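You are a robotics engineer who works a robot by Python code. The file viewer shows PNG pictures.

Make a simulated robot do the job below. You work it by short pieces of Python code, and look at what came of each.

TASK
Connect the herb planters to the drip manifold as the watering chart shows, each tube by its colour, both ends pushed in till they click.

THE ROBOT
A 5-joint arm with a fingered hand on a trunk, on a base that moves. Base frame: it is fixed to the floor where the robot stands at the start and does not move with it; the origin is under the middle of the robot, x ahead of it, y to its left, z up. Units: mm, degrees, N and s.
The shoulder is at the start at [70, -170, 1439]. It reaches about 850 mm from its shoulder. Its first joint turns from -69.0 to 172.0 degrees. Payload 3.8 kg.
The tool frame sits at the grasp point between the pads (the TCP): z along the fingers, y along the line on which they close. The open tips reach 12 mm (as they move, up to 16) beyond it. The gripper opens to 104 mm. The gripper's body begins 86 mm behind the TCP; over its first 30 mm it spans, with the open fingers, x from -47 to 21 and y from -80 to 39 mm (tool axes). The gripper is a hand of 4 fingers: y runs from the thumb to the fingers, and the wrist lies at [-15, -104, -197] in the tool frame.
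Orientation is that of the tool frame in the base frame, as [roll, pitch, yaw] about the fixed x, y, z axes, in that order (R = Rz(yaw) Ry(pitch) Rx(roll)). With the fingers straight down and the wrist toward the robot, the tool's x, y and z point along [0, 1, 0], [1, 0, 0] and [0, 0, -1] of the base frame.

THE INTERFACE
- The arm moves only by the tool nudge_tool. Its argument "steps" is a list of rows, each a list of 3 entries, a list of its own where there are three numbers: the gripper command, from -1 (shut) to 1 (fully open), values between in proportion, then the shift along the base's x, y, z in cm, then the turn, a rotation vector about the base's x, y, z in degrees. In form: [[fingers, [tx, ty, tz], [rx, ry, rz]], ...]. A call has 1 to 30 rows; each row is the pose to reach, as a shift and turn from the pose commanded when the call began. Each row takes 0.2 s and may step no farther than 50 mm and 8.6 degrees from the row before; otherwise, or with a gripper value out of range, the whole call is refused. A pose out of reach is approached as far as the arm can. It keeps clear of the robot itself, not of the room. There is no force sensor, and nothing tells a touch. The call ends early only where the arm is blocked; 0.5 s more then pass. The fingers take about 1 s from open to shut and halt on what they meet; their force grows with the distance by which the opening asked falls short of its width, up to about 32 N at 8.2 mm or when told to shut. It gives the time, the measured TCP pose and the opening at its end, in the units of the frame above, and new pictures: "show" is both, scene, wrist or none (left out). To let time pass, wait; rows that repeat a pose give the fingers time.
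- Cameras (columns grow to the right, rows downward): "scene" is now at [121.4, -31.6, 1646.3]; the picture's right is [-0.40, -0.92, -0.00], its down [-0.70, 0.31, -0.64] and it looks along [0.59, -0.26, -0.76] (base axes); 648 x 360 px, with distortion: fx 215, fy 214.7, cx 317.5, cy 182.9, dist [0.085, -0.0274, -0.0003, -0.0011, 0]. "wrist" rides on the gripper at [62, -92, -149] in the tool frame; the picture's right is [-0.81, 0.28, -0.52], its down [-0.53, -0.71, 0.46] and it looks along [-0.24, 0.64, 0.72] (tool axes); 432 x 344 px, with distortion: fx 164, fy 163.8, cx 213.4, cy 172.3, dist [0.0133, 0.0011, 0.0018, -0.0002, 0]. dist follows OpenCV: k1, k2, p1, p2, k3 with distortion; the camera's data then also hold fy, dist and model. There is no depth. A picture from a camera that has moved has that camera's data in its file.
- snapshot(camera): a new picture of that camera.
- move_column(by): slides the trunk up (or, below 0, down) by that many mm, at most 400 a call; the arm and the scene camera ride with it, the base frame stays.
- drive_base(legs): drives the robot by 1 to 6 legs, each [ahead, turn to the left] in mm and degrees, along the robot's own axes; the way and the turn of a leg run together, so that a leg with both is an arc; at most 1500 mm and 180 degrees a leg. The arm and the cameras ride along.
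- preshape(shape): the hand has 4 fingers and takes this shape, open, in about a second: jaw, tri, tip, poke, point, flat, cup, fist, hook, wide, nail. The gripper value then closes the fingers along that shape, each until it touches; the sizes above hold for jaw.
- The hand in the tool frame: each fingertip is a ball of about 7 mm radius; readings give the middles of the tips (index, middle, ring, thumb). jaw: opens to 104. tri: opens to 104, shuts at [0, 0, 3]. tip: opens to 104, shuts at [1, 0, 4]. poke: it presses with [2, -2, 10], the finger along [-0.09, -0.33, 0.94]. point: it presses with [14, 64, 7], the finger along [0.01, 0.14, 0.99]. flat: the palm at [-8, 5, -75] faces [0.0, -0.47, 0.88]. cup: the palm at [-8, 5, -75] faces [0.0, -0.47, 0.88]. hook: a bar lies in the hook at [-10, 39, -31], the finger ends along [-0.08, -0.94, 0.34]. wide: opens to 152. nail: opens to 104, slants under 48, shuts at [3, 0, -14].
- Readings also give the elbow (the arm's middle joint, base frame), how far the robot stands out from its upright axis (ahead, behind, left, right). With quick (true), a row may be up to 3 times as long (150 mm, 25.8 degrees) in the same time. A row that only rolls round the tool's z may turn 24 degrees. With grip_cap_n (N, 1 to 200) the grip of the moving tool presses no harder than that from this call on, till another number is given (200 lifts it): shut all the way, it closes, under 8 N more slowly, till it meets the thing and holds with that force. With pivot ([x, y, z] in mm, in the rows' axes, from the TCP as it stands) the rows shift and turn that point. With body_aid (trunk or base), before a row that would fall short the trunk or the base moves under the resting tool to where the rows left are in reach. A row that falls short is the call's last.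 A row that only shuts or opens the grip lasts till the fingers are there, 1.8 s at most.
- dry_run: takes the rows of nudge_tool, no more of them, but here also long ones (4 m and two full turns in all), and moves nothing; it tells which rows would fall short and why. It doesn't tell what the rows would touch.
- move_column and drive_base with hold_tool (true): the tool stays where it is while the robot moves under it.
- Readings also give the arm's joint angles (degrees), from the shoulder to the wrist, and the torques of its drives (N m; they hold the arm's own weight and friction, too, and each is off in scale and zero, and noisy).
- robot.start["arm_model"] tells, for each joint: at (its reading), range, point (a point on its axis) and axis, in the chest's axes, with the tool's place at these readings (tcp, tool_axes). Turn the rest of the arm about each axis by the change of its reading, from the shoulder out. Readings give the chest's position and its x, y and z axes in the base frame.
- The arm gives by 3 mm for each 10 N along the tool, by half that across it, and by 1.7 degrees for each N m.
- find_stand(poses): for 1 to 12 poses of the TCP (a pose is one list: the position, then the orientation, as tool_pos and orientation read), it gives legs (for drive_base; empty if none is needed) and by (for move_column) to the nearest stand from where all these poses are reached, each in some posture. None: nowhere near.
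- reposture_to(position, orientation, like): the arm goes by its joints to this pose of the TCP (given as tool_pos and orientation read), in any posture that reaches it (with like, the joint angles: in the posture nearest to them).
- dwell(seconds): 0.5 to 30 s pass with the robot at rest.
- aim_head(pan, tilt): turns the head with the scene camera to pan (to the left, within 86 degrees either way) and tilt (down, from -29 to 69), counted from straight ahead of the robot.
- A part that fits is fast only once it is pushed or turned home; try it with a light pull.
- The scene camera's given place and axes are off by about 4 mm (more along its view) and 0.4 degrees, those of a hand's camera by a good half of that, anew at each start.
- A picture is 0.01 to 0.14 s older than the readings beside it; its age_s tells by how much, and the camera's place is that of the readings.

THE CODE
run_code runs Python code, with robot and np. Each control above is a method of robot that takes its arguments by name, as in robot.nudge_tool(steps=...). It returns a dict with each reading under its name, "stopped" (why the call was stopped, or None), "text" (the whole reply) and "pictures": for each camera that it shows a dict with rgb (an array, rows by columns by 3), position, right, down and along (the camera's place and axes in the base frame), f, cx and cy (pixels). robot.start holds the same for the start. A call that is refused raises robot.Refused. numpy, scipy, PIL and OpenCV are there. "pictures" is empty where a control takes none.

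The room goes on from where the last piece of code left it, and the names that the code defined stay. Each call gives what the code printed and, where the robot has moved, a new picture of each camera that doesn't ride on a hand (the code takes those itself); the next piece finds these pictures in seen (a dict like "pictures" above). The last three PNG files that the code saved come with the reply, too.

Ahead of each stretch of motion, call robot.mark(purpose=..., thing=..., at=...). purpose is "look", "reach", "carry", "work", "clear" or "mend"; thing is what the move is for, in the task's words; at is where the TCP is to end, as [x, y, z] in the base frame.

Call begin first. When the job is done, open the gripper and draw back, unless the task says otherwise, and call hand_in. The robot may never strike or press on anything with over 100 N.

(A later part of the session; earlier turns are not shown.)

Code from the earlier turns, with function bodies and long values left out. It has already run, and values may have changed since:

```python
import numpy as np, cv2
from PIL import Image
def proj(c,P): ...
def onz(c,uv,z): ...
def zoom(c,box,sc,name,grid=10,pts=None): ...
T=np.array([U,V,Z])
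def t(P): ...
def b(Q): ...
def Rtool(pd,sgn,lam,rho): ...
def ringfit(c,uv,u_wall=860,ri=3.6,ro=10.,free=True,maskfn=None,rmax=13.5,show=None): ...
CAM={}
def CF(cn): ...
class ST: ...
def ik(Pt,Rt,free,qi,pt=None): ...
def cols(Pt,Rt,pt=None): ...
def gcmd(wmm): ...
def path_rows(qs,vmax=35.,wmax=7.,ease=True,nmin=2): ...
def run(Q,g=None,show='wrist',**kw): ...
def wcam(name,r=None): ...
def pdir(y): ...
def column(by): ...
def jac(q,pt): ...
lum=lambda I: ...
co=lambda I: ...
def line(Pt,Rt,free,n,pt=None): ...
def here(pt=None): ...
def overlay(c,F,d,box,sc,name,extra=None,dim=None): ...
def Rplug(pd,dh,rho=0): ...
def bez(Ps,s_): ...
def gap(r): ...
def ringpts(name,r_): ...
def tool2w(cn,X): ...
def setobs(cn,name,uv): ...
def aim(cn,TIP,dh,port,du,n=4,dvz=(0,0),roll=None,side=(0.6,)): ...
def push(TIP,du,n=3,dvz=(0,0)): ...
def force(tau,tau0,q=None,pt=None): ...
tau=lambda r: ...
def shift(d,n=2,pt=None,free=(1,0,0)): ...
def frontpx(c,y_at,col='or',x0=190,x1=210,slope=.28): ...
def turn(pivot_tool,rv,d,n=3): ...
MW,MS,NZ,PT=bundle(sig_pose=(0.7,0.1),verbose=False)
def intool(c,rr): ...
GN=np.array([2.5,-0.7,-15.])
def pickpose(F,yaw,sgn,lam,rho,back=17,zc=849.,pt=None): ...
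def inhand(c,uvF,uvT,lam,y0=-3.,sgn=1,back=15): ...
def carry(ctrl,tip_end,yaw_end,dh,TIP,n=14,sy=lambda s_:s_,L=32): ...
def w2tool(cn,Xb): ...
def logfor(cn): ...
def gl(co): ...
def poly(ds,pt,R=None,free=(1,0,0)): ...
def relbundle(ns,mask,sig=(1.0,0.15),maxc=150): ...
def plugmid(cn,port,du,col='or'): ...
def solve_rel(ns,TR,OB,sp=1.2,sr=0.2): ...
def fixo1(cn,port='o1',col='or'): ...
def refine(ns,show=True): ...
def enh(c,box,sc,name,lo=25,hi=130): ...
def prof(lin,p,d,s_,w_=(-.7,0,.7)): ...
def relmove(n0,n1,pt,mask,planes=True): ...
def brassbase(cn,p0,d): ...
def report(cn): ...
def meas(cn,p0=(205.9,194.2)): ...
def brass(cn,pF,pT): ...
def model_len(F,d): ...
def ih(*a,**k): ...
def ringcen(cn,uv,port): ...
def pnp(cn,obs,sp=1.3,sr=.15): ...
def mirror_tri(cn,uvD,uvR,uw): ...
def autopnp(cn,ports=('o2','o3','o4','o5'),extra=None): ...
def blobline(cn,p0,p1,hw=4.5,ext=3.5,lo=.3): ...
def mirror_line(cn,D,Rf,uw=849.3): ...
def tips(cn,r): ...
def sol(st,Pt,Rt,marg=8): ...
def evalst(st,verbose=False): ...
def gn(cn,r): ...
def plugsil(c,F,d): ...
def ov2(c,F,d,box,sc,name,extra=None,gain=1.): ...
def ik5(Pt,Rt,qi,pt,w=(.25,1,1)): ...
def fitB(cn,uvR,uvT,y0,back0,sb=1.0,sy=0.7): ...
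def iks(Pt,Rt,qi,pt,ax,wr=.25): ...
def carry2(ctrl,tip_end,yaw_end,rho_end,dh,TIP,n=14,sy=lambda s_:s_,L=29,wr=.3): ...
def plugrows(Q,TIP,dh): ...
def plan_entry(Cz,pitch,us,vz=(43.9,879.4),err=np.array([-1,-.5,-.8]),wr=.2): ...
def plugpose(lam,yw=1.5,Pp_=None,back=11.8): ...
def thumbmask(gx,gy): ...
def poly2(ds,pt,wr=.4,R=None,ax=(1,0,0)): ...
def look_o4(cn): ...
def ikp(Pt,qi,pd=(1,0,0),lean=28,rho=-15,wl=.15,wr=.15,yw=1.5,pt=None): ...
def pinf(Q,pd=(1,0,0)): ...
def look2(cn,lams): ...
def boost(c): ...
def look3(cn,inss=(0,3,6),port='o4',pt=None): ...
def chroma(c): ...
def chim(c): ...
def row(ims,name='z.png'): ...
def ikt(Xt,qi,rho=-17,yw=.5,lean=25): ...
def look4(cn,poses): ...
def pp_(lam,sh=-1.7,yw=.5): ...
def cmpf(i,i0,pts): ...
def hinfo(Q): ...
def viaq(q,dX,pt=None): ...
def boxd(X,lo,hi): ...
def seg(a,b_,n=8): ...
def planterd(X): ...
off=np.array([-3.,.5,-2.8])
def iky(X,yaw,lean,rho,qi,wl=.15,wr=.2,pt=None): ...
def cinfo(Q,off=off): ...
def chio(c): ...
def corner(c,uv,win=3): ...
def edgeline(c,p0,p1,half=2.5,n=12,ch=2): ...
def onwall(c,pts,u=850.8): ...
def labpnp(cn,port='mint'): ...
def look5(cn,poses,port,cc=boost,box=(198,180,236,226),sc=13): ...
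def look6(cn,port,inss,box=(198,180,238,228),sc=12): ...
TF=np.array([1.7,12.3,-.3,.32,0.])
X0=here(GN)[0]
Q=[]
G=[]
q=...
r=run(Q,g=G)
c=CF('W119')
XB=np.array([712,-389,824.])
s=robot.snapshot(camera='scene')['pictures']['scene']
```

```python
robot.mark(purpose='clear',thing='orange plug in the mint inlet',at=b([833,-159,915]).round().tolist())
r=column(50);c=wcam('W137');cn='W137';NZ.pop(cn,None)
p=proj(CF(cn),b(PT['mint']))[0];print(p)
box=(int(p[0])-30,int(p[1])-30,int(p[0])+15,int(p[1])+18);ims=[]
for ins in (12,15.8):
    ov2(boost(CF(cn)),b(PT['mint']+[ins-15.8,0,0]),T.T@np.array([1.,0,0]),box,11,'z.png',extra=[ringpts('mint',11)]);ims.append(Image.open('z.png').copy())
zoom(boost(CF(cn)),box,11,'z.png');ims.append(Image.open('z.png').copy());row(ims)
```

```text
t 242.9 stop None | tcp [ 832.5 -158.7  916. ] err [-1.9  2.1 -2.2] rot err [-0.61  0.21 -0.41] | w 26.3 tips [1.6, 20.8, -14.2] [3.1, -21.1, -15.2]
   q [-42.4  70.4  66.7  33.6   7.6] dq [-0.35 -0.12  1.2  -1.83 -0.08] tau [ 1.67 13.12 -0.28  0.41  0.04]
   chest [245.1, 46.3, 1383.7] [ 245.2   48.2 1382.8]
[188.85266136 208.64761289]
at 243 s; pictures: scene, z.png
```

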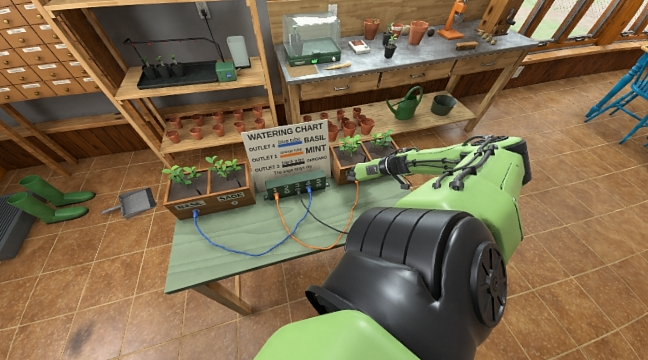

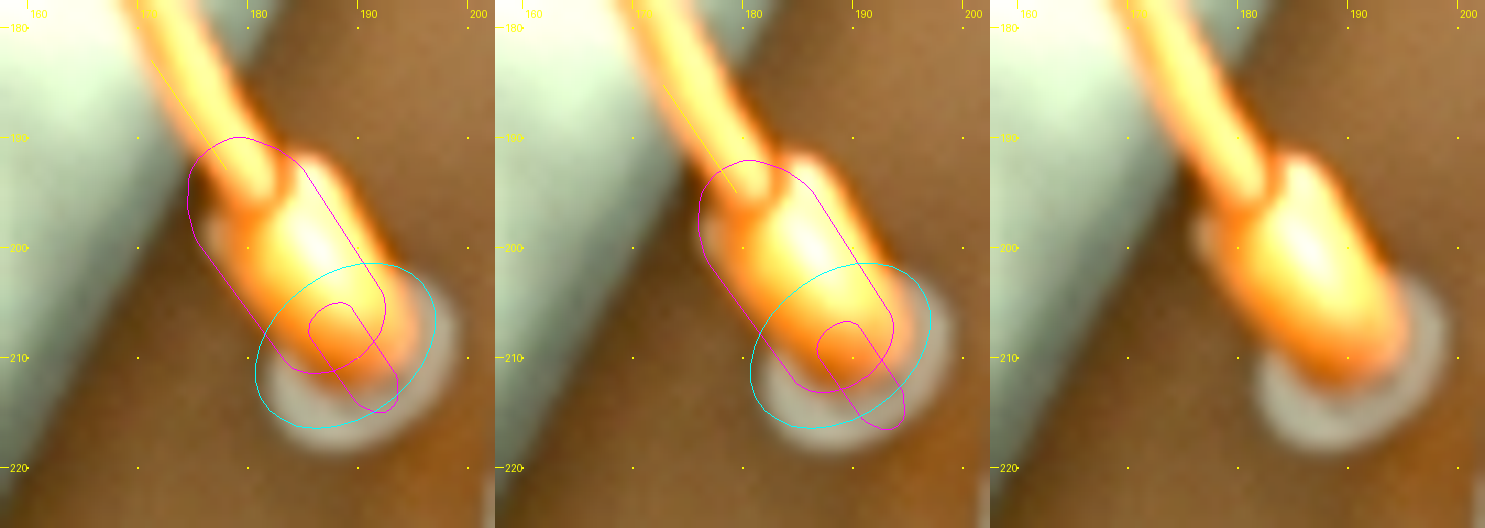

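```python
cn='W137';NZ.pop(cn,None);im=CAM[cn]['rgb'].astype(float);om=(im[...,0]-im[...,2])
from scipy.ndimage import binary_dilation
msk=~binary_dilation(om>62,iterations=1)
o=ringfit(CF(cn),np.array([190.2,209.6]),u_wall=849.,rmax=15,free=False,ri=3.6,ro=10.9,maskfn=lambda gx,gy:msk[gy,gx],show='z2.png');print(o)
pnp(cn,{'mint':o[0]})
ims=[]
for ins in (12,14,15.8):
    ov2(CF(cn),b(PT['mint']+[ins-15.8,0,0]),T.T@np.array([1.,0,0]),(170,184,204,222),14,'z.png',extra=[ringpts('mint',10.9)],gain=1.3);ims.append(Image.open('z.png').copy())
row(ims)
```

```text
(array([190.53857336, 210.24058882]), array([ 849.        , -161.07384392,  882.62894276]), array([0.78735554]), np.float64(4.025527402430675))
W137 [-1.72 -1.58  0.12  0.08 -0.08  0.03] res px [-0.08 -0.07] [ 690.1 -250.3  989.4]
at 243 s; pictures: z2.png, z.png
```

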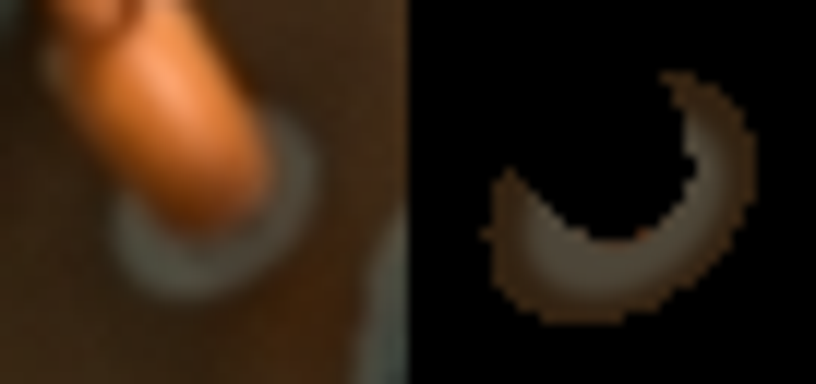

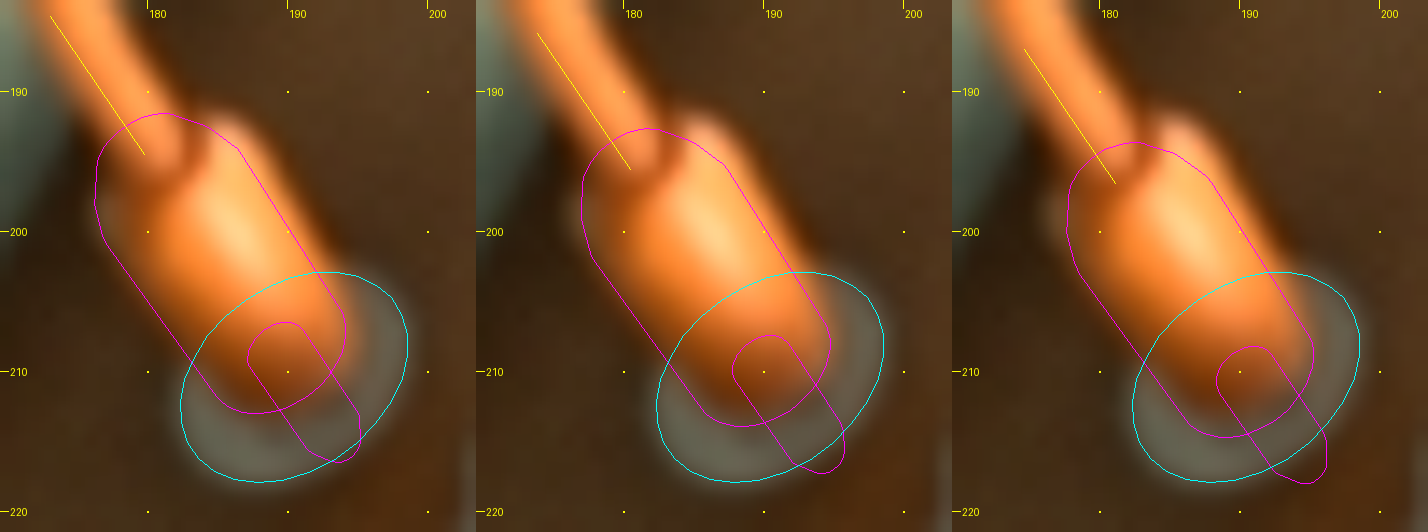

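```python
names=[k for k in CAM if k[0]=='W']
for port in ('o1','basil','o3','o4'):
    out=[]
    for k in names:
        c=CF(k);v=b(PT[port])-c['position'];d=np.linalg.norm(v)
        if d<290 and v@c['along']>0:
            p=proj(c,b(PT[port]))[0]
            if 10<p[0]<420 and 10<p[1]<334: out.append(f"{k}:{d:.0f}({p[0]:.0f},{p[1]:.0f})")
    print(port,out)
```

```text
o1 ['W3:280(309,209)', 'W4:238(337,198)', 'W5a:234(341,195)', 'W5:234(342,195)', 'W6:263(316,216)', 'W7:231(343,196)', 'W8:231(344,197)', 'W9:237(336,200)', 'W10:267(314,216)', 'W11:191(173,198)', 'W12:193(185,202)', 'W13:195(189,204)', 'W14:194(193,204)', 'W15:193(193,205)', 'W16:186(187,197)', 'W17:186(187,197)', 'W18:186(187,199)', 'W19:187(192,198)', 'W20:185(195,198)', 'W21:186(201,199)', 'W22:187(198,197)', 'W23:187(197,197)', 'W52:159(115,291)', 'W53:130(112,277)', 'W54:131(139,287)', 'W55:129(155,297)', 'W56:131(131,284)', 'W57:132(142,282)', 'W58:133(150,286)', 'W59:135(144,277)', 'W60:135(138,274)', 'W61:145(113,254)', 'W62:143(119,258)', 'W63:141(122,262)', 'W64:144(120,257)', 'W65:142(123,261)', 'W66:144(126,261)', 'W67:143(126,265)', 'W68:143(124,263)', 'W69:142(121,265)', 'W70:142(121,266)', 'W71:165(125,277)', 'W72:137(109,270)', 'W73:134(106,268)', 'W74:134(102,269)', 'W75:148(101,242)', 'W76:147(102,240)', 'W77:155(109,242)', 'W78:155(109,243)', 'W79:178(123,251)', 'W80:158(144,300)', 'W81:157(157,299)', 'W82:150(163,304)', 'W83:159(145,298)', 'W84:135(126,273)', 'W85:135(138,280)', 'W86:136(159,292)', 'W87:130(134,281)', 'W88:130(159,295)', 'W89:197(106,275)', 'W99:289(229,148)', 'W100:288(216,148)', 'W102:287(217,147)', 'W103:289(218,148)', 'W105:290(223,149)', 'W106:285(223,146)', 'W107:290(221,148)', 'W110:290(224,150)', 'W111:288(227,148)', 'W112:285(225,145)', 'W113:285(223,145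)', 'W114:285(219,142)', 'W118:289(225,148)']
basil ['W4:264(108,128)', 'W5a:261(106,124)', 'W5:260(106,124)', 'W6:287(116,152)', 'W7:260(106,123)', 'W8:260(107,123)', 'W9:265(108,127)', 'W25:240(222,121)', 'W26:238(222,123)', 'W27:237(222,123)', 'W28:258(221,139)', 'W29:201(176,198)', 'W30:251(219,151)', 'W31:220(233,122)', 'W32:219(233,121)', 'W33:222(234,120)', 'W34:224(230,127)', 'W35:253(214,152)', 'W36:197(181,153)', 'W37:170(176,181)', 'W38:169(193,189)', 'W39:170(198,193)', 'W40:171(202,194)', 'W41:170(196,191)', 'W42:169(199,191)', 'W43:171(189,184)', 'W44:168(188,184)', 'W45:167(194,192)', 'W46:183(178,184)']
o3 ['W11:250(193,152)', 'W12:254(204,158)', 'W13:256(207,159)', 'W14:255(210,160)', 'W15:254(210,160)', 'W16:247(207,152)', 'W17:247(207,152)', 'W18:247(207,153)', 'W19:250(202,152)', 'W20:248(204,151)', 'W21:249(208,152)', 'W22:250(207,151)', 'W23:250(206,151)', 'W52:192(168,198)', 'W53:170(172,179)', 'W54:171(191,190)', 'W55:169(191,191)', 'W56:172(186,188)', 'W57:174(191,189)', 'W58:175(192,190)', 'W59:178(192,188)', 'W60:178(188,186)', 'W61:180(186,181)', 'W62:180(190,183)', 'W63:177(192,185)', 'W64:180(190,183)', 'W65:179(192,185)', 'W66:181(193,186)', 'W67:180(193,188)', 'W68:180(193,187)', 'W69:178(191,187)', 'W70:177(192,187)', 'W71:187(176,187)', 'W72:163(173,169)', 'W73:161(172,166)', 'W74:161(170,166)', 'W75:168(177,160)', 'W76:167(178,159)', 'W77:174(180,164)', 'W78:174(180,164)', 'W79:195(183,179)', 'W80:181(180,196)', 'W81:181(189,196)', 'W82:176(191,196)', 'W83:182(181,195)', 'W84:177(185,186)', 'W85:176(193,190)', 'W86:177(199,195)', 'W87:171(186,185)', 'W88:169(193,190)', 'W89:227(162,203)', 'W97:240(214,188)', 'W98:225(232,188)', 'W99:222(230,185)', 'W100:219(223,184)', 'W101:221(222,185)', 'W102:218(220,183)', 'W103:220(221,184)', 'W104:223(226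,184)', 'W105:221(225,185)', 'W106:217(226,183)', 'W107:221(223,184)', 'W108:227(226,188)', 'W109:221(227,186)', 'W110:220(225,185)', 'W111:221(227,185)', 'W112:218(225,183)', 'W113:218(222,182)', 'W114:217(218,180)', 'W115:225(227,190)', 'W116:227(227,189)', 'W117:222(221,186)', 'W118:222(225,185)']
o4 ['W11:286(200,137)', 'W12:290(211,143)', 'W15:290(216,145)', 'W16:283(213,137)', 'W17:283(213,137)', 'W18:283(213,138)', 'W19:286(206,137)', 'W20:285(207,136)', 'W21:285(211,136)', 'W22:287(210,135)', 'W23:286(209,135)', 'W52:221(182,173)', 'W53:202(186,156)', 'W54:203(204,166)', 'W55:201(200,165)', 'W56:204(199,164)', 'W57:206(204,165)', 'W58:207(203,166)', 'W59:211(204,165)', 'W60:211(201,163)', 'W61:210(205,161)', 'W62:210(208,163)', 'W63:207(210,164)', 'W64:210(209,163)', 'W65:209(210,164)', 'W66:211(211,166)', 'W67:210(211,167)', 'W68:210(211,166)', 'W69:208(210,167)', 'W70:207(210,166)', 'W71:211(191,160)', 'W72:191(190,142)', 'W73:188(190,138)', 'W74:189(188,139)', 'W75:192(200,135)', 'W76:192(202,134)', 'W77:198(202,139)', 'W78:198(202,139)', 'W79:216(202,155)', 'W80:206(191,166)', 'W81:207(198,167)', 'W82:202(199,166)', 'W83:207(191,166)', 'W84:209(200,164)', 'W85:208(206,167)', 'W86:208(210,171)', 'W87:204(199,162)', 'W88:201(202,164)', 'W89:252(179,182)', 'W97:218(203,214)', 'W98:197(231,216)', 'W99:195(232,214)', 'W100:191(229,212)', 'W101:192(225,212)', 'W102:189(223,211)', 'W103:191(223,211)', 'W104:194(227,212)', 'W105:193(227,213)', 'W106:189(228,211)', 'W107:193(224,212)', 'W108:198(227,215)', 'W109:192(228,213)', 'W110:191(227,213)', 'W111:194(228,214)', 'W112:190(225,212)', 'W113:191(221,211)', 'W114:190(217,209)', 'W115:199(228,218)', 'W116:200(229,217)', 'W117:193(222,214)', 'W118:194(226,213)']
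at 243 s; pictures: none, as the robot has not moved
```

```python
def gapcheck(cn,port,kind='o',thr=62,half=24,sc=11,inss=(13,15.8),gain=1.3):
    nz=NZ.pop(cn,None);im=CAM[cn]['rgb'].astype(float)
    om=(im[...,0]-im[...,2]) if kind=='o' else (im[...,2]-im[...,0])
    msk=~binary_dilation(om>thr,iterations=1);p=proj(CF(cn),b(PT[port]))[0]
    o=ringfit(CF(cn),p,u_wall=849.,rmax=14.5,free=False,ri=3.6,ro=10.9,maskfn=lambda gx,gy:msk[gy,gx])
    pnp(cn,{port:o[0]});m=proj(CF(cn),b(PT[port]-[10,0,0]))[0];box=(int(m[0])-half,int(m[1])-half,int(m[0])+half,int(m[1])+half);ims=[]
    for ins in inss:
        ov2(CF(cn),b(PT[port]+[ins-15.8,0,0]),T.T@np.array([1.,0,0]),box,sc,'z.png',extra=[ringpts(port,10.9)],gain=gain);ims.append(Image.open('z.png').copy())
    return ims
row(gapcheck('W89','o1',thr=45,half=24,sc=14),'z2.png')
row(gapcheck('W79','o1',thr=45,half=26,sc=13),'z3.png')
row(gapcheck('W137','mint',half=22,sc=15),'z.png')
```

```text
W89 [ 0.46 -0.31  0.49  0.02  0.03 -0.  ] res px [ 0.01 -0.01] [ 779.6  204.2 1062.4]
W79 [ 0.15 -0.53  0.33  0.02  0.01  0.01] res px [ 0.   -0.02] [ 767.1  166.7 1037. ]
W137 [-1.76 -1.58  0.11  0.08 -0.08  0.03] res px [-0.08 -0.07] [ 690.1 -250.3  989.4]
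at 243 s; pictures: z2.png, z3.png, z.png
```

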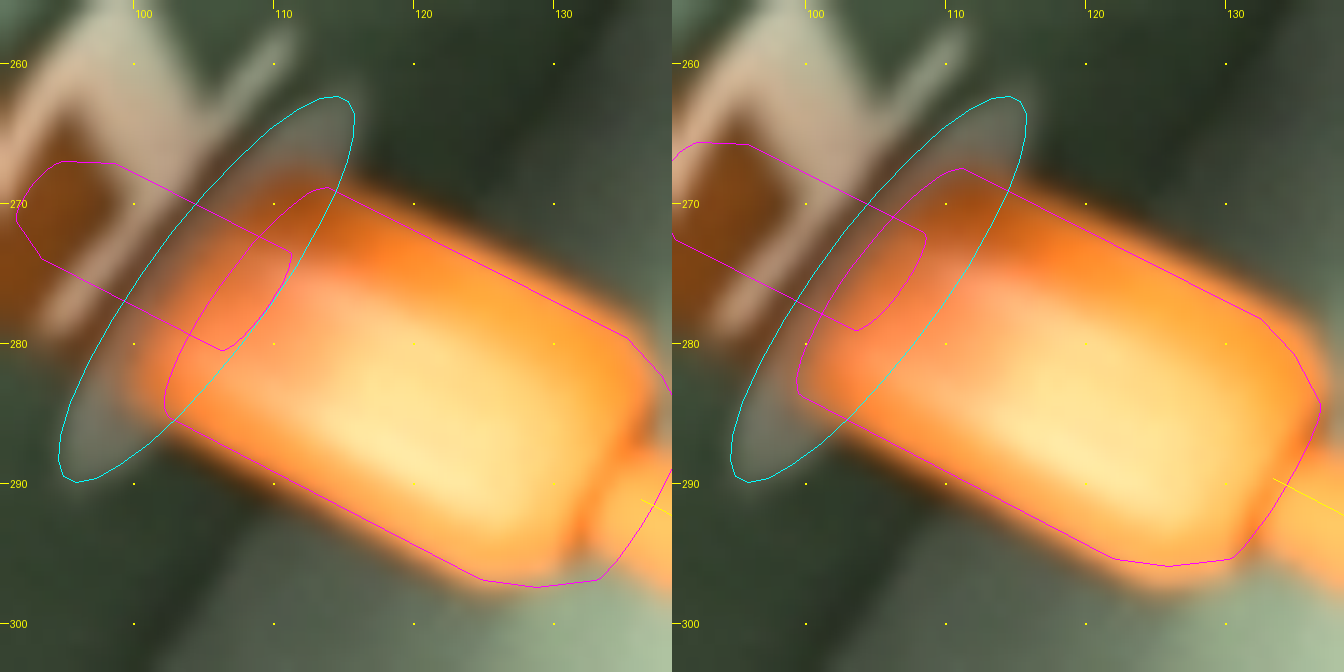

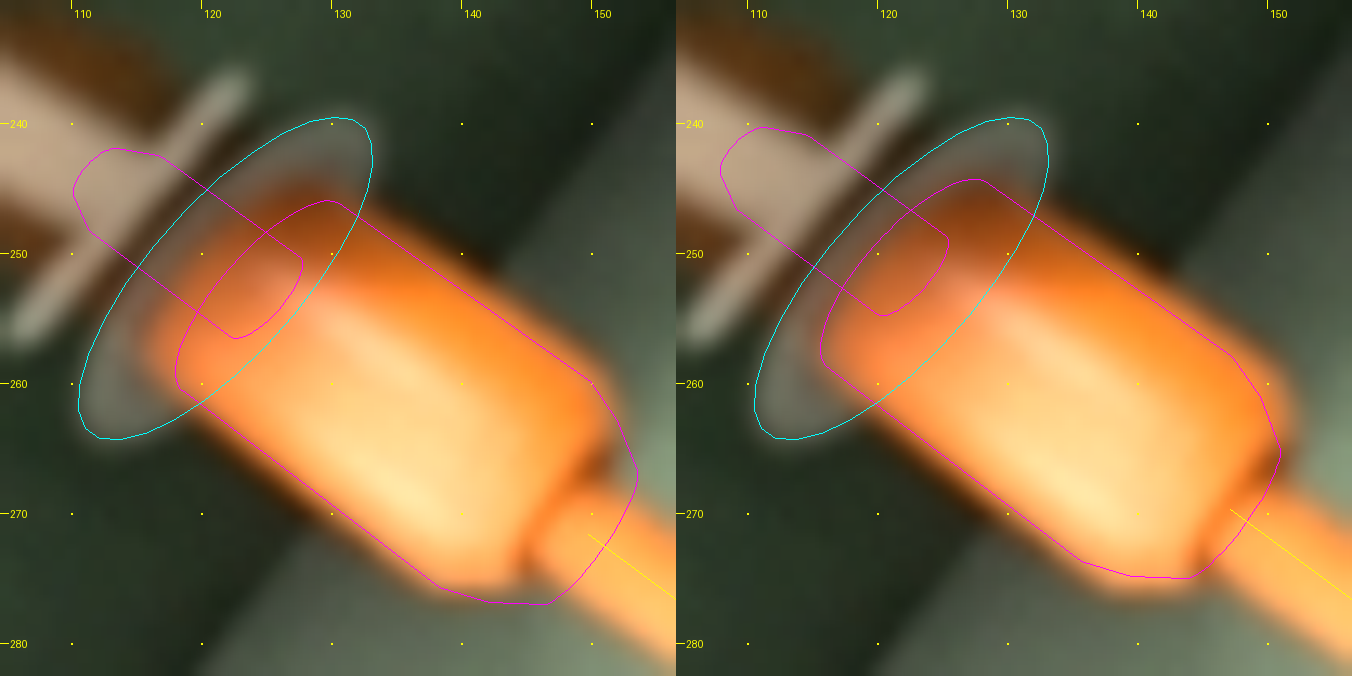

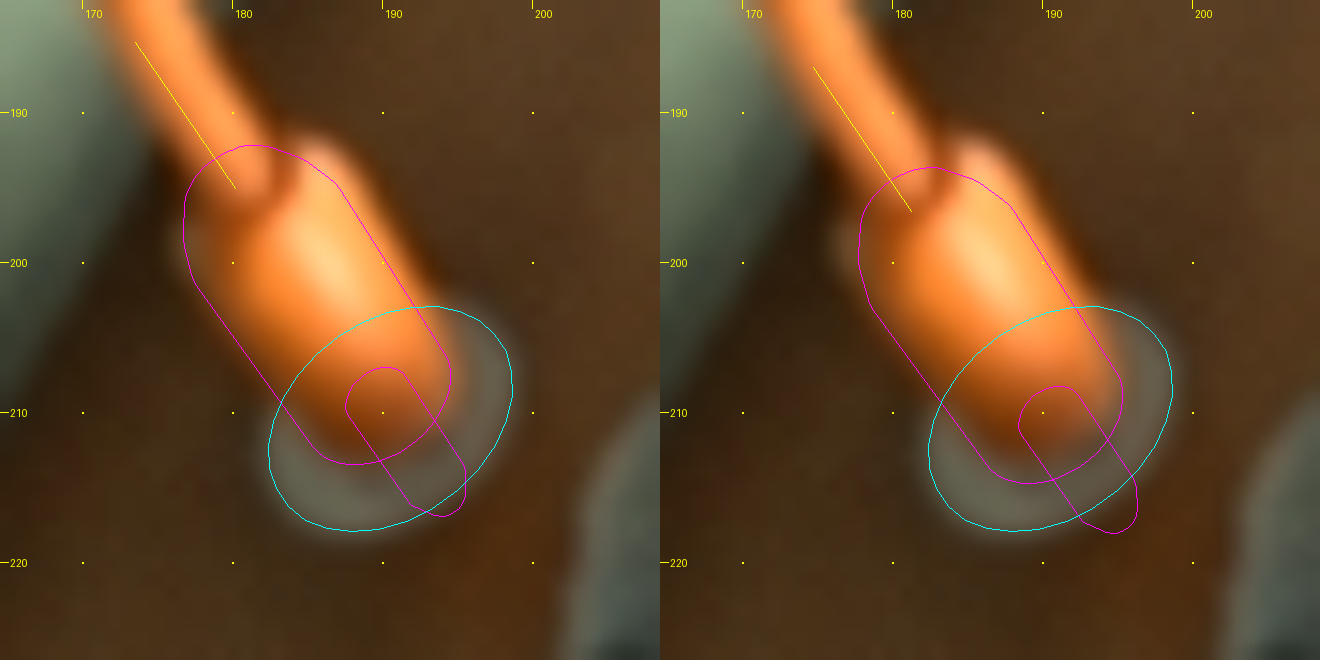

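```python
robot.mark(purpose='mend',thing='push the orange plug fully home in the mint inlet',at=b([832,-159,871]).round().tolist())
X0=here(GN)[0];q=ikp(X0+[-2.2,.4,3],ST.q,lean=38,rho=0,wl=.05,wr=.3,yw=0,pt=GN);pinf([q])
r=run([q],g=[gcmd(22)],grip_cap_n=22)
r=column(-46.3);c=wcam('W138');look6('W138','mint',(12,14,15.8));TF=tau(r)
```

```text
[ 821.  -161.4  929. ] skew -0.0 lean 37.4 rho -0.0 mid [ 804. -163.  972.] ring [ 811. -164.  989.] cam [ 691. -253. 1002.] q [-43.7  72.4  66.4  35.1  11.2]
t 243.6 stop None | tcp [ 831.2 -158.9  916.2] err [-0.6  1.6 -4.5] rot err [-0.48  0.2  -0.27] | w 22.4 tips [3.4, 15.1, -14.9] [3.3, -16.1, -16.9]
   q [-44.   72.4  67.4  33.6  11.2] dq [-0.25 -0.05  0.99 -1.48 -0.01] tau [ 1.130e+00  1.193e+01 -5.000e-02  3.600e-01 -1.000e-02]
t 244.8 stop None | tcp [ 832.1 -157.9  871.6] err [ 0.3  2.6 -2.8] rot err [-0.4  -0.1  -0.41] | w 22.4 tips [2.4, 18.5, -13.9] [1.9, -18.7, -15.2]
   q [-43.8  72.2  67.4  33.4  11. ] dq [-0.05 -0.25  0.99 -1.68 -0.21] tau [ 8.8e-01  1.2e+01  3.0e-01  2.4e-01 -1.0e-02]
   chest [244.7, 46.4, 1337.6] [ 245.2   48.2 1336.5]
W138 [ 0.83  0.06 -0.33 -0.01  0.03 -0.01] [ 0.  -0.  -0.3]
GN tcp/cam/joints [[821.0, -158.5, 882.0], [820.3, -158.1, 882.0], [819.8, -159.0, 881.9]] mean [ 820.4 -158.5  882. ] cmd [ 820.7 -161.2  884.8]
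at 245 s; pictures: scene, z.png
```

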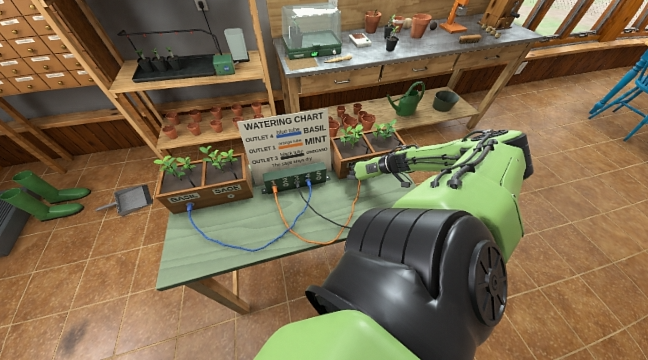

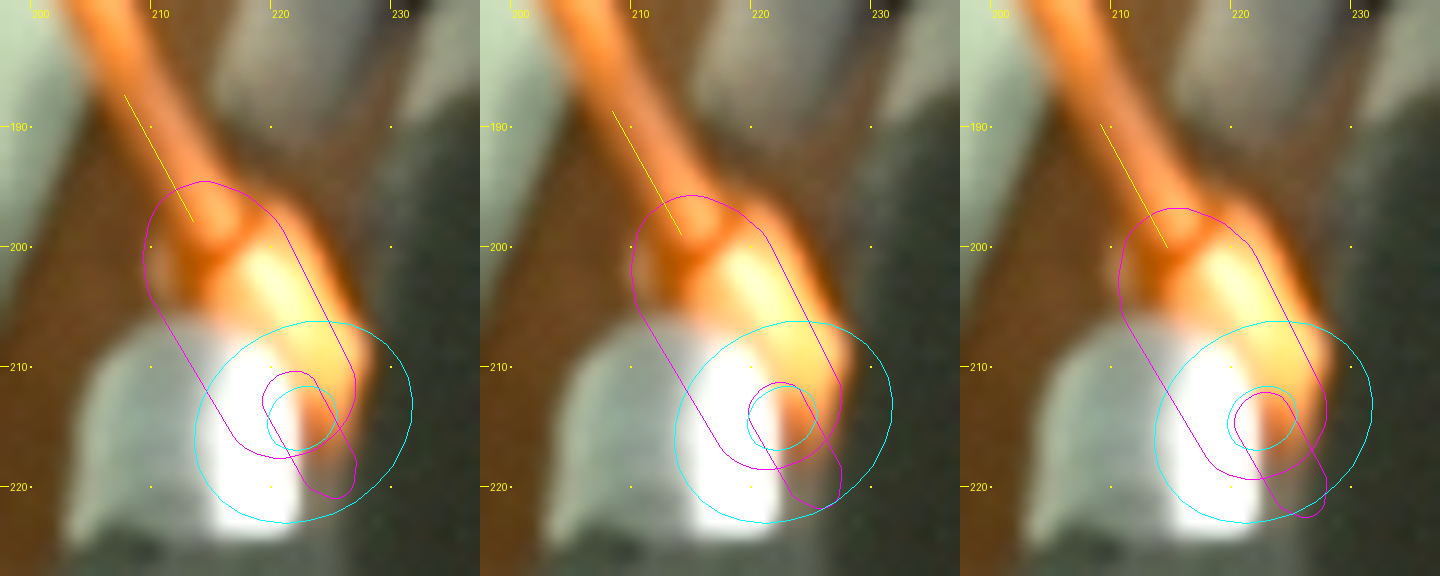

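```python
X0=here(GN)[0]+[-1,-.6,1.];q=ikp(X0,ST.q,lean=37,rho=0,wl=.05,wr=.3,yw=0,pt=GN)
r=run([q,q],g=[gcmd(21),-1],grip_cap_n=20);print('gap',gap(r));c=wcam('W139',r);gn('W139',r);assert 16<gap(r)<24.5
q=ST.q;Q=[]
for s_ in (.2,.45,.7,.88,1):
    q=ikp(X0+np.array([10,-.6,3.])*s_,q,lean=40,rho=0,wl=.05,wr=.3,yw=-1.5*s_,pt=GN);Q.append(q)
r=run(Q,grip_cap_n=26);c=wcam('W140',r);print('gap',gap(r));force(tau(r),TF,pt=GN);look6('W140','mint',(12,14,15.8))
```

```text
t 246.4 stop None | tcp [ 829.1 -158.9  872.8] err [-1.6  2.2 -2.4] rot err [-0.65  0.4  -0.28] | w 8.5 tips [2.4, 11.0, -13.0] [1.8, -13.0, -15.2]
   q [-44.8  73.2  67.6  33.7  12.4] dq [-0.51  0.17  1.13 -1.61  0.25] tau [ 1.27 12.85 -0.64 -0.08 -0.06]
gap 24.0
GN tcp/cam/joints [[818.2, -159.4, 883.4], [819.4, -159.4, 882.3], [817.7, -159.9, 883.2]] mean [ 818.4 -159.6  883. ] cmd [ 819.7 -161.8  885.8]
t 247.9 stop None | tcp [ 836.  -159.5  873.7] err [-5.5  1.9 -5.4] rot err [-0.38  0.58 -0.52] | w 7.4 tips [3.2, 11.6, -12.8] [4.6, -12.8, -16.8]
   q [-42.1  71.   65.9  34.9   7.5] dq [-0.6  -0.12  1.4  -1.94  0.32] tau [ 5.65 18.15 -2.51 -1.   -0.42]
gap 24.4
F on hand [-10.8   4.1  -8. ] +- [1.1 0.9 1.6] resid [ 0.06  0.06 -0.01 -0.    0.02]
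W140 [ 0.69 -0.11 -0.48 -0.    0.03 -0.01] [ 0.   0.4 -0.8]
GN tcp/cam/joints [[824.3, -160.4, 883.5], [826.0, -159.2, 882.7], [825.7, -160.0, 883.9]] mean [ 825.3 -159.9  883.4] cmd [ 829.7 -162.4  888.8]
at 248 s; pictures: scene, z.png
```

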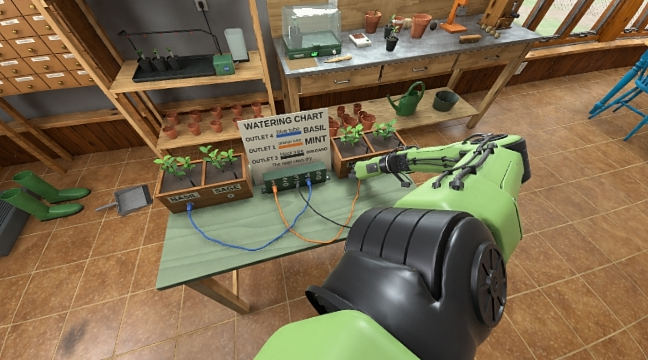

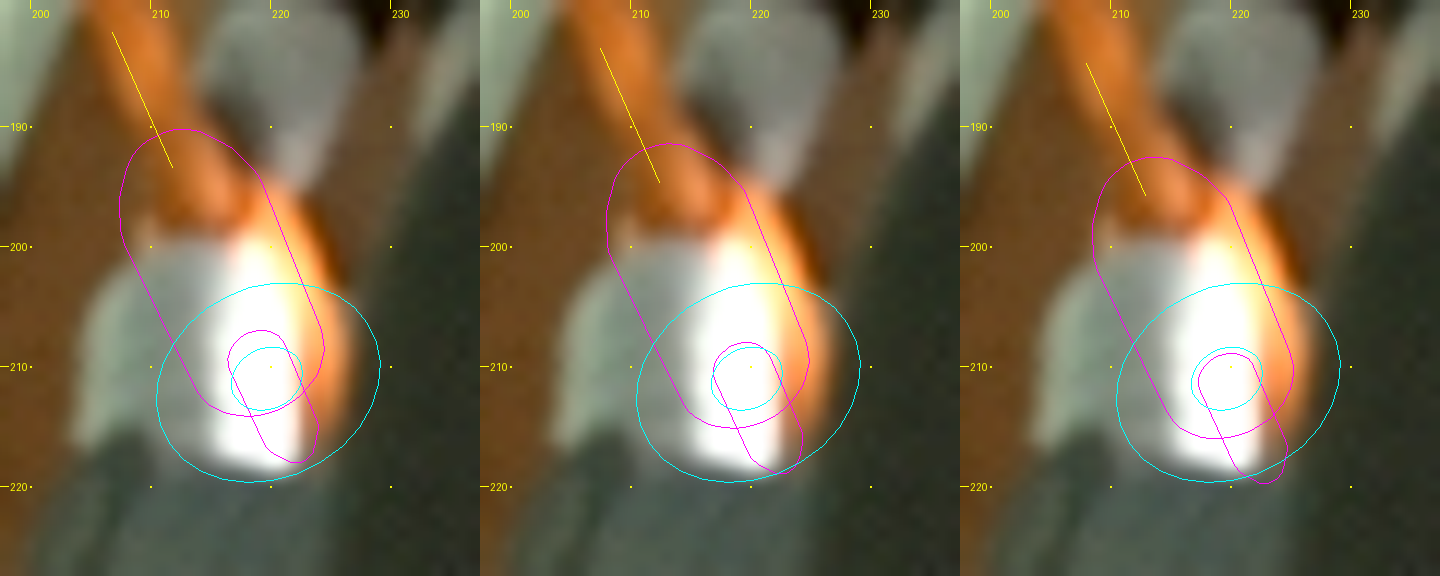

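```python
robot.mark(purpose='clear',thing='orange plug in the mint inlet',at=b([831,-159,918]).round().tolist())
X0=here(GN)[0];q=ST.q;Q=[];G=[]
for d,yw,g in (((-4,.3,-2),-1,-1),((-8.5,.6,-3.5),0,-1),((-8.5,.6,-3.5),0,gcmd(24))):
    q=ikp(X0+d,q,lean=38,rho=0,wl=.04,wr=.3,yw=yw,pt=GN);Q.append(q);G.append(g)
r=run(Q,g=G);r=column(46);c=wcam('W141')
row(gapcheck('W141','mint',half=22,sc=15),'z.png')
```

```text
t 249.8 stop None | tcp [ 832.1 -158.7  871.5] err [-0.2  2.4 -3.4] rot err [-0.56  0.21 -0.23] | w 23.4 tips [1.1, 19.2, -12.8] [1.7, -20.7, -15.3]
   q [-44.   72.7  67.4  33.6  11.6] dq [-0.27  0.19  1.14 -1.62  0.34] tau [ 1.62 12.82 -0.21  0.31  0.03]
t 251.0 stop None | tcp [ 830.9 -158.1  918.2] err [-1.4  3.  -2.7] rot err [-0.48  0.41 -0.36] | w 23.3 tips [1.1, 19.2, -12.8] [1.7, -20.7, -15.3]
   q [-44.   72.5  67.4  33.5  11.4] dq [-0.27 -0.01  1.14 -1.72  0.14] tau [ 1.51 12.84 -0.49  0.41  0.05]
   chest [243.8, 47.7, 1382.9] [ 245.2   48.2 1382.5]
W141 [-0.73  0.39 -0.19 -0.02 -0.04  0.01] res px [-0.03  0.02] [ 690.7 -249.7  999. ]
at 251 s; pictures: scene, z.png
```

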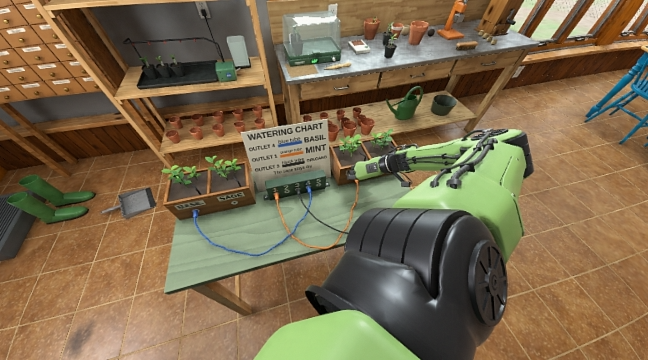

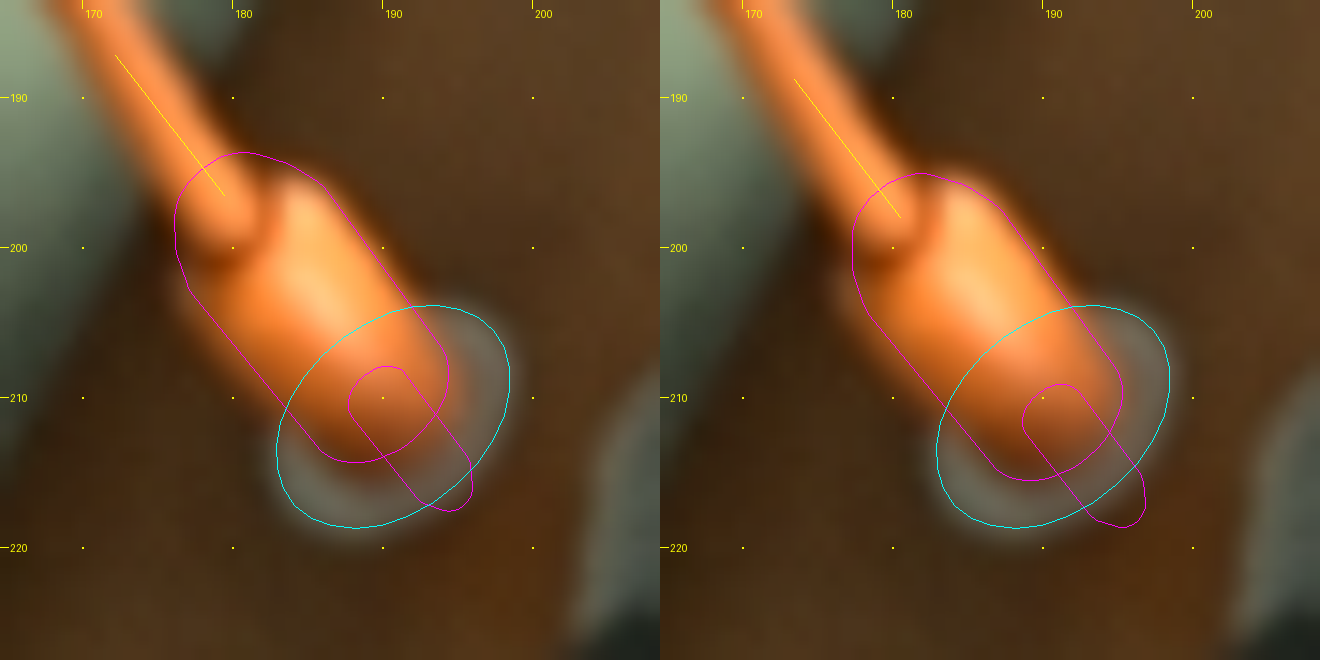

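```python
row(gapcheck('W46','basil',kind='b',thr=12,half=24,sc=14,gain=1.6),'z.png')
cn='W89';NZ.pop(cn,None);autopnp(cn,ports=('o2','o4','o5'));m=proj(CF(cn),b(PT['o3']-[10,0,0]))[0];box=(int(m[0])-22,int(m[1])-22,int(m[0])+22,int(m[1])+22);ims=[]
for ins in (13,15.8):
    ov2(boost(CF(cn)),b(PT['o3']+[ins-15.8,0,0]),T.T@np.array([1.,0,0]),box,15,'z2.png',extra=[ringpts('o3',10.9)]);ims.append(Image.open('z2.png').copy())
row(ims,'z2.png')
cn='W118';NZ.pop(cn,None)
o5=ringfit(CF(cn),proj(CF(cn),b(PT['o5']))[0],u_wall=849.,rmax=13.2,free=False,ri=3.6,ro=10.9,maskfn=thumbmask);pnp(cn,{'o5':o5[0]});ims=[]
for ins in (13,15.8):
    ov2(chim(CF(cn)),b(PT['o4']+[ins-15.8,0,0]),T.T@np.array([1.,0,0]),(203,186,241,226),16,'z3.png',extra=[ringpts('o4',10.9)]);ims.append(Image.open('z3.png').copy())
row(ims,'z3.png')
```

```text
W46 [ 0.08 -0.08  0.02  0.    0.    0.  ] res px [ 0. -0.] [ 842.2  531.9 1051.3]
W89 [ 0.07  0.21  0.97 -0.06  0.05  0.05] res px [-0.03 -0.18 -0.06  0.32  0.12 -0.06] [ 779.9  204.3 1061.6]
W118 [-0.46 -1.    0.53  0.05 -0.02  0.01] res px [-0.02 -0.03] [693.1 -63.  924.2]
at 251 s; pictures: z.png, z2.png, z3.png
```

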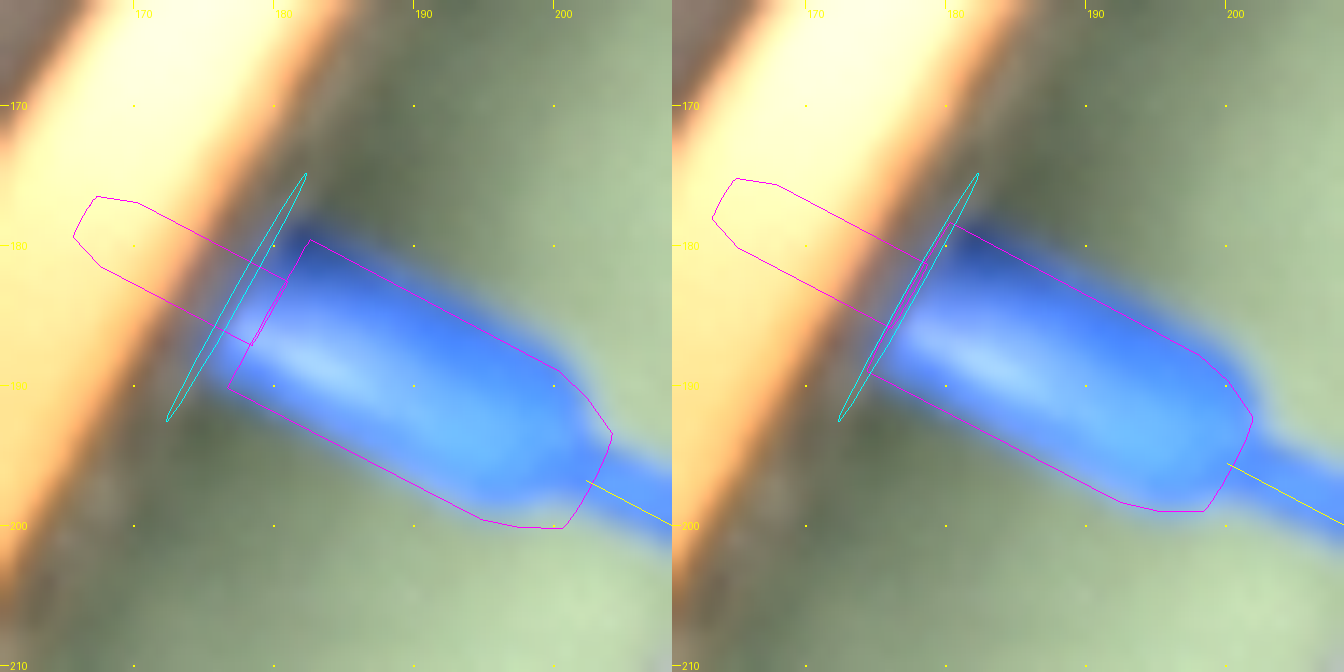

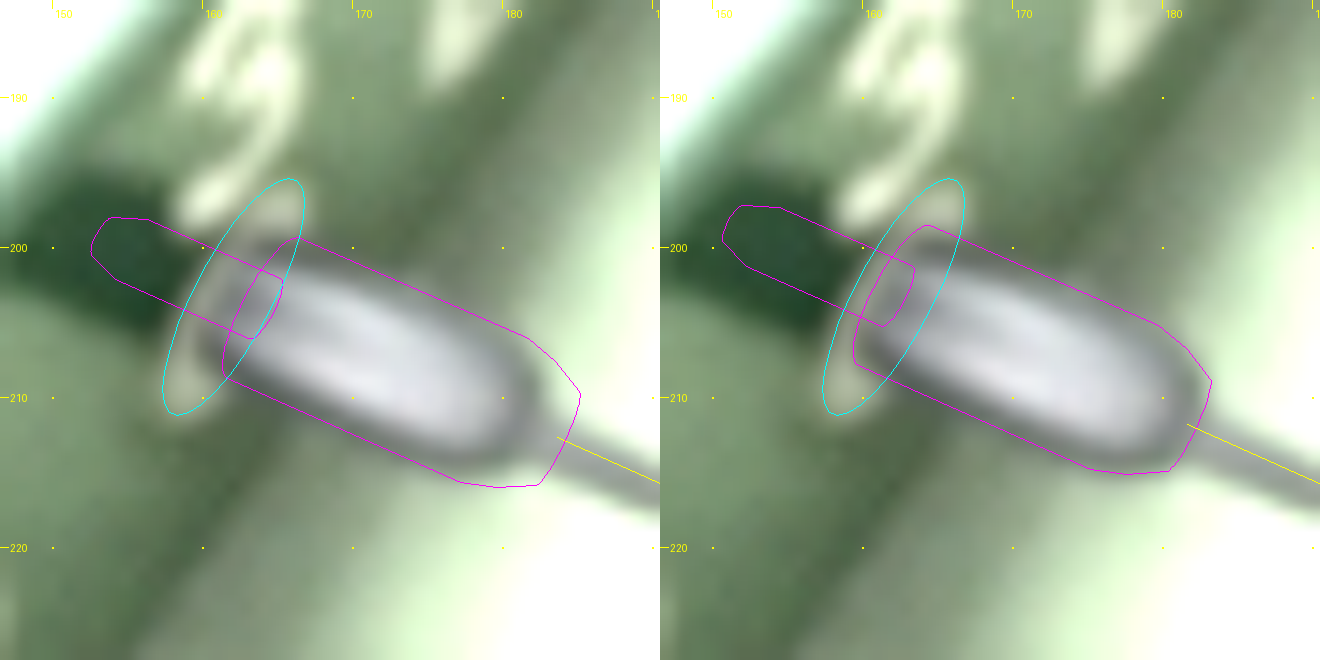

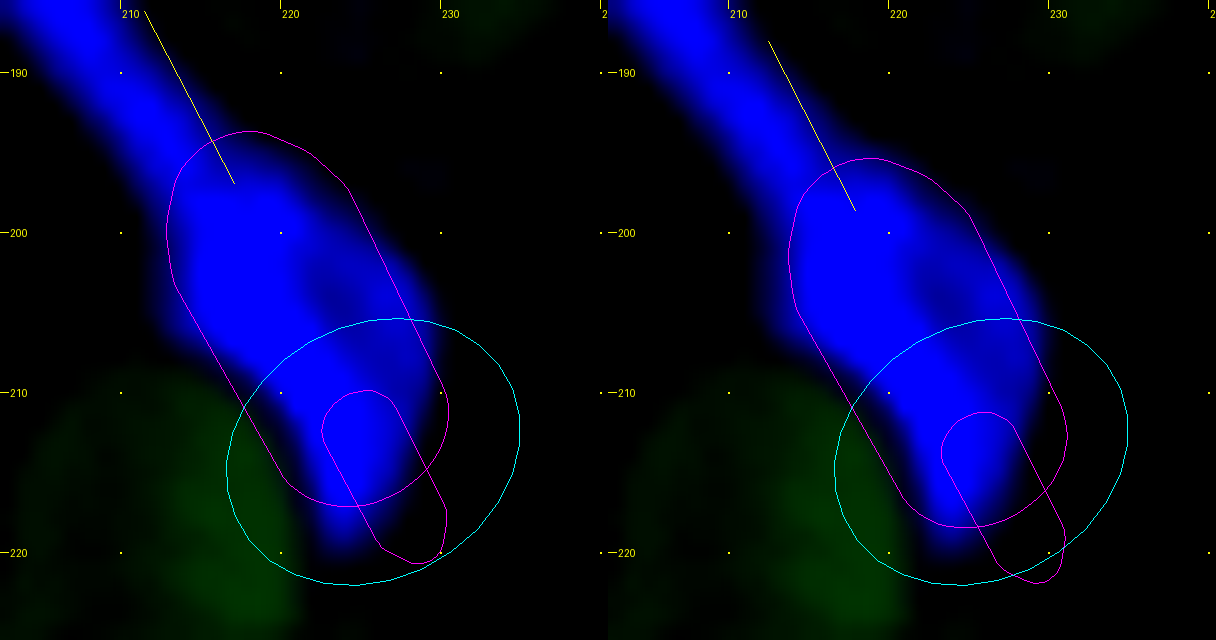

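```python
XB=np.array([712,-392,824.]);Rp=Rtool(pdir(-100),-1,-22,3);zb,qb=cols(XB-off,Rp,GN)[0];h=ST.C[2]-zb;print(zb,qb,h)
qh,e,ro=ik(XB-off+[0,0,h],Rp,pdir(-100),qb,GN)
q=ST.q;V=[]
for X,yaw,lean,rho in (((795,-172,930),-6,25,-1),((752,-235,928),-36,0,-3),((725,-315,922),-72,-14,0)):
    q=iky(np.array(X)-off,yaw,lean,rho,q);V.append(q)
Q=path_rows(V+[qh],vmax=42,wmax=7.6);cinfo(Q)
```

```text
1275.0 [-45.9  63.2  25.5  51.1 113.3] 107.5
[ 814. -164.  930.] yaw -1 lean 35 rho 0 clear idx/kn/palm 26 13 68 cam [ 687. -255. 1006.] q [-45.  74.  66.  35.  14.]
[ 807. -169.  931.] yaw -3 lean 30 rho 0 clear idx/kn/palm 32 16 69 cam [ 684. -256. 1019.] q [-48.  77.  67.  36.  21.]
[ 794. -172.  930.] yaw -6 lean 23 rho -1 clear idx/kn/palm 44 22 67 cam [ 676. -254. 1027.] q [-51.  78.  67.  37.  28.]
[ 781. -178.  927.] yaw -11 lean 18 rho -3 clear idx/kn/palm 55 28 65 cam [ 666. -255. 1031.] q [-52.  78.  66.  39.  35.]
[ 771. -189.  925.] yaw -17 lean 12 rho -4 clear idx/kn/palm 61 34 62 cam [ 659. -259. 1037.] q [-53.  77.  64.  41.  42.]
[ 763. -203.  925.] yaw -23 lean 7 rho -4 clear idx/kn/palm 62 38 59 cam [ 653. -267. 1044.] q [-54.  77.  62.  43.  49.]
[ 756. -219.  926.] yaw -29 lean 3 rho -4 clear idx/kn/palm 62 41 57 cam [ 649. -275. 1051.] q [-54.  77.  59.  45.  56.]
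[ 752. -234.  928.] yaw -36 lean -1 rho -3 clear idx/kn/palm 60 43 55 cam [ 648. -281. 1058.] q [-54.  76.  56.  46.  63.]
[ 749. -249.  929.] yaw -42 lean -4 rho -2 clear idx/kn/palm 58 45 53 cam [ 646. -288. 1063.] q [-54.  75.  54.  47.  69.]
[ 743. -263.  927.] yaw -49 lean -7 rho -2 clear idx/kn/palm 58 49 52 cam [ 643. -295. 1065.] q [-54.  73.  51.  48.  75.]
[ 737. -279.  925.] yaw -56 lean -10 rho -1 clear idx/kn/palm 59 54 54 cam [ 639. -303. 1066.] q [-53.  72.  48.  48.  80.]
[ 731. -294.  923.] yaw -63 lean -13 rho -1 clear idx/kn/palm 62 61 58 cam [ 635. -311. 1067.] q [-52.  70.  45.  49.  86.]
[ 726. -311.  922.] yaw -70 lean -15 rho 0 clear idx/kn/palm 65 68 65 cam [ 632. -321. 1068.] q [-51.  68.  42.  49.  91.]
[ 722. -329.  923.] yaw -78 lean -17 rho 1 clear idx/kn/palm 67 75 76 cam [ 631. -332. 1071.] q [-50.  67.  38.  50.  97.]
[ 719. -349.  924.] yaw -85 lean -19 rho 2 clear idx/kn/palm 69 85 95 cam [ 631. -344. 1074.] q [-49.  66.  34.  50. 102.]
[ 716. -369.  927.] yaw -92 lean -21 rho 3 clear idx/kn/palm 73 93 99 cam [ 631. -357. 1078.] q [-47.  64.  30.  51. 107.]
[ 713. -385.  930.] yaw -97 lean -22 rho 3 clear idx/kn/palm 82 103 107 cam [ 630. -367. 1081.] q [-46.  64.  27.  51. 111.]
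[ 712. -392.  932.] yaw -100 lean -22 rho 3 clear idx/kn/palm 88 109 113 cam [ 630. -372. 1083.] q [-46.  63.  25.  51. 113.]
at 251 s; pictures: none, as the robot has not moved
```

```python
robot.mark(purpose='reach',thing='black tube free plug',at=b([713,-387,918]).round().tolist())
r=run(Q,g=gcmd(24));c=wcam('W142',r);gn('W142',r);Image.fromarray(c['rgb']).resize((1296,1032),Image.BICUBIC).save('z.png')
```

```text
t 255.0 stop None | tcp [ 715.1 -384.9  915.3] err [-0.4  4.3 -4.1] rot err [0.45 0.58 0.06] | w 23.3 tips [1.1, 19.2, -12.8] [1.7, -20.7, -15.3]
   q [-46.4  63.2  26.6  50.5 113.7] dq [-0.58  0.06  1.14 -0.65  0.44] tau [-4.37 13.64 -2.06  0.04 -0.05]
GN tcp/cam/joints [[714.7, -388.3, 930.1], [716.2, -389.2, 929.4], [714.1, -389.4, 931.9]] mean [ 715.  -389.   930.5] cmd [ 715.  -392.5  934.3]
at 255 s; pictures: scene, z.png
```

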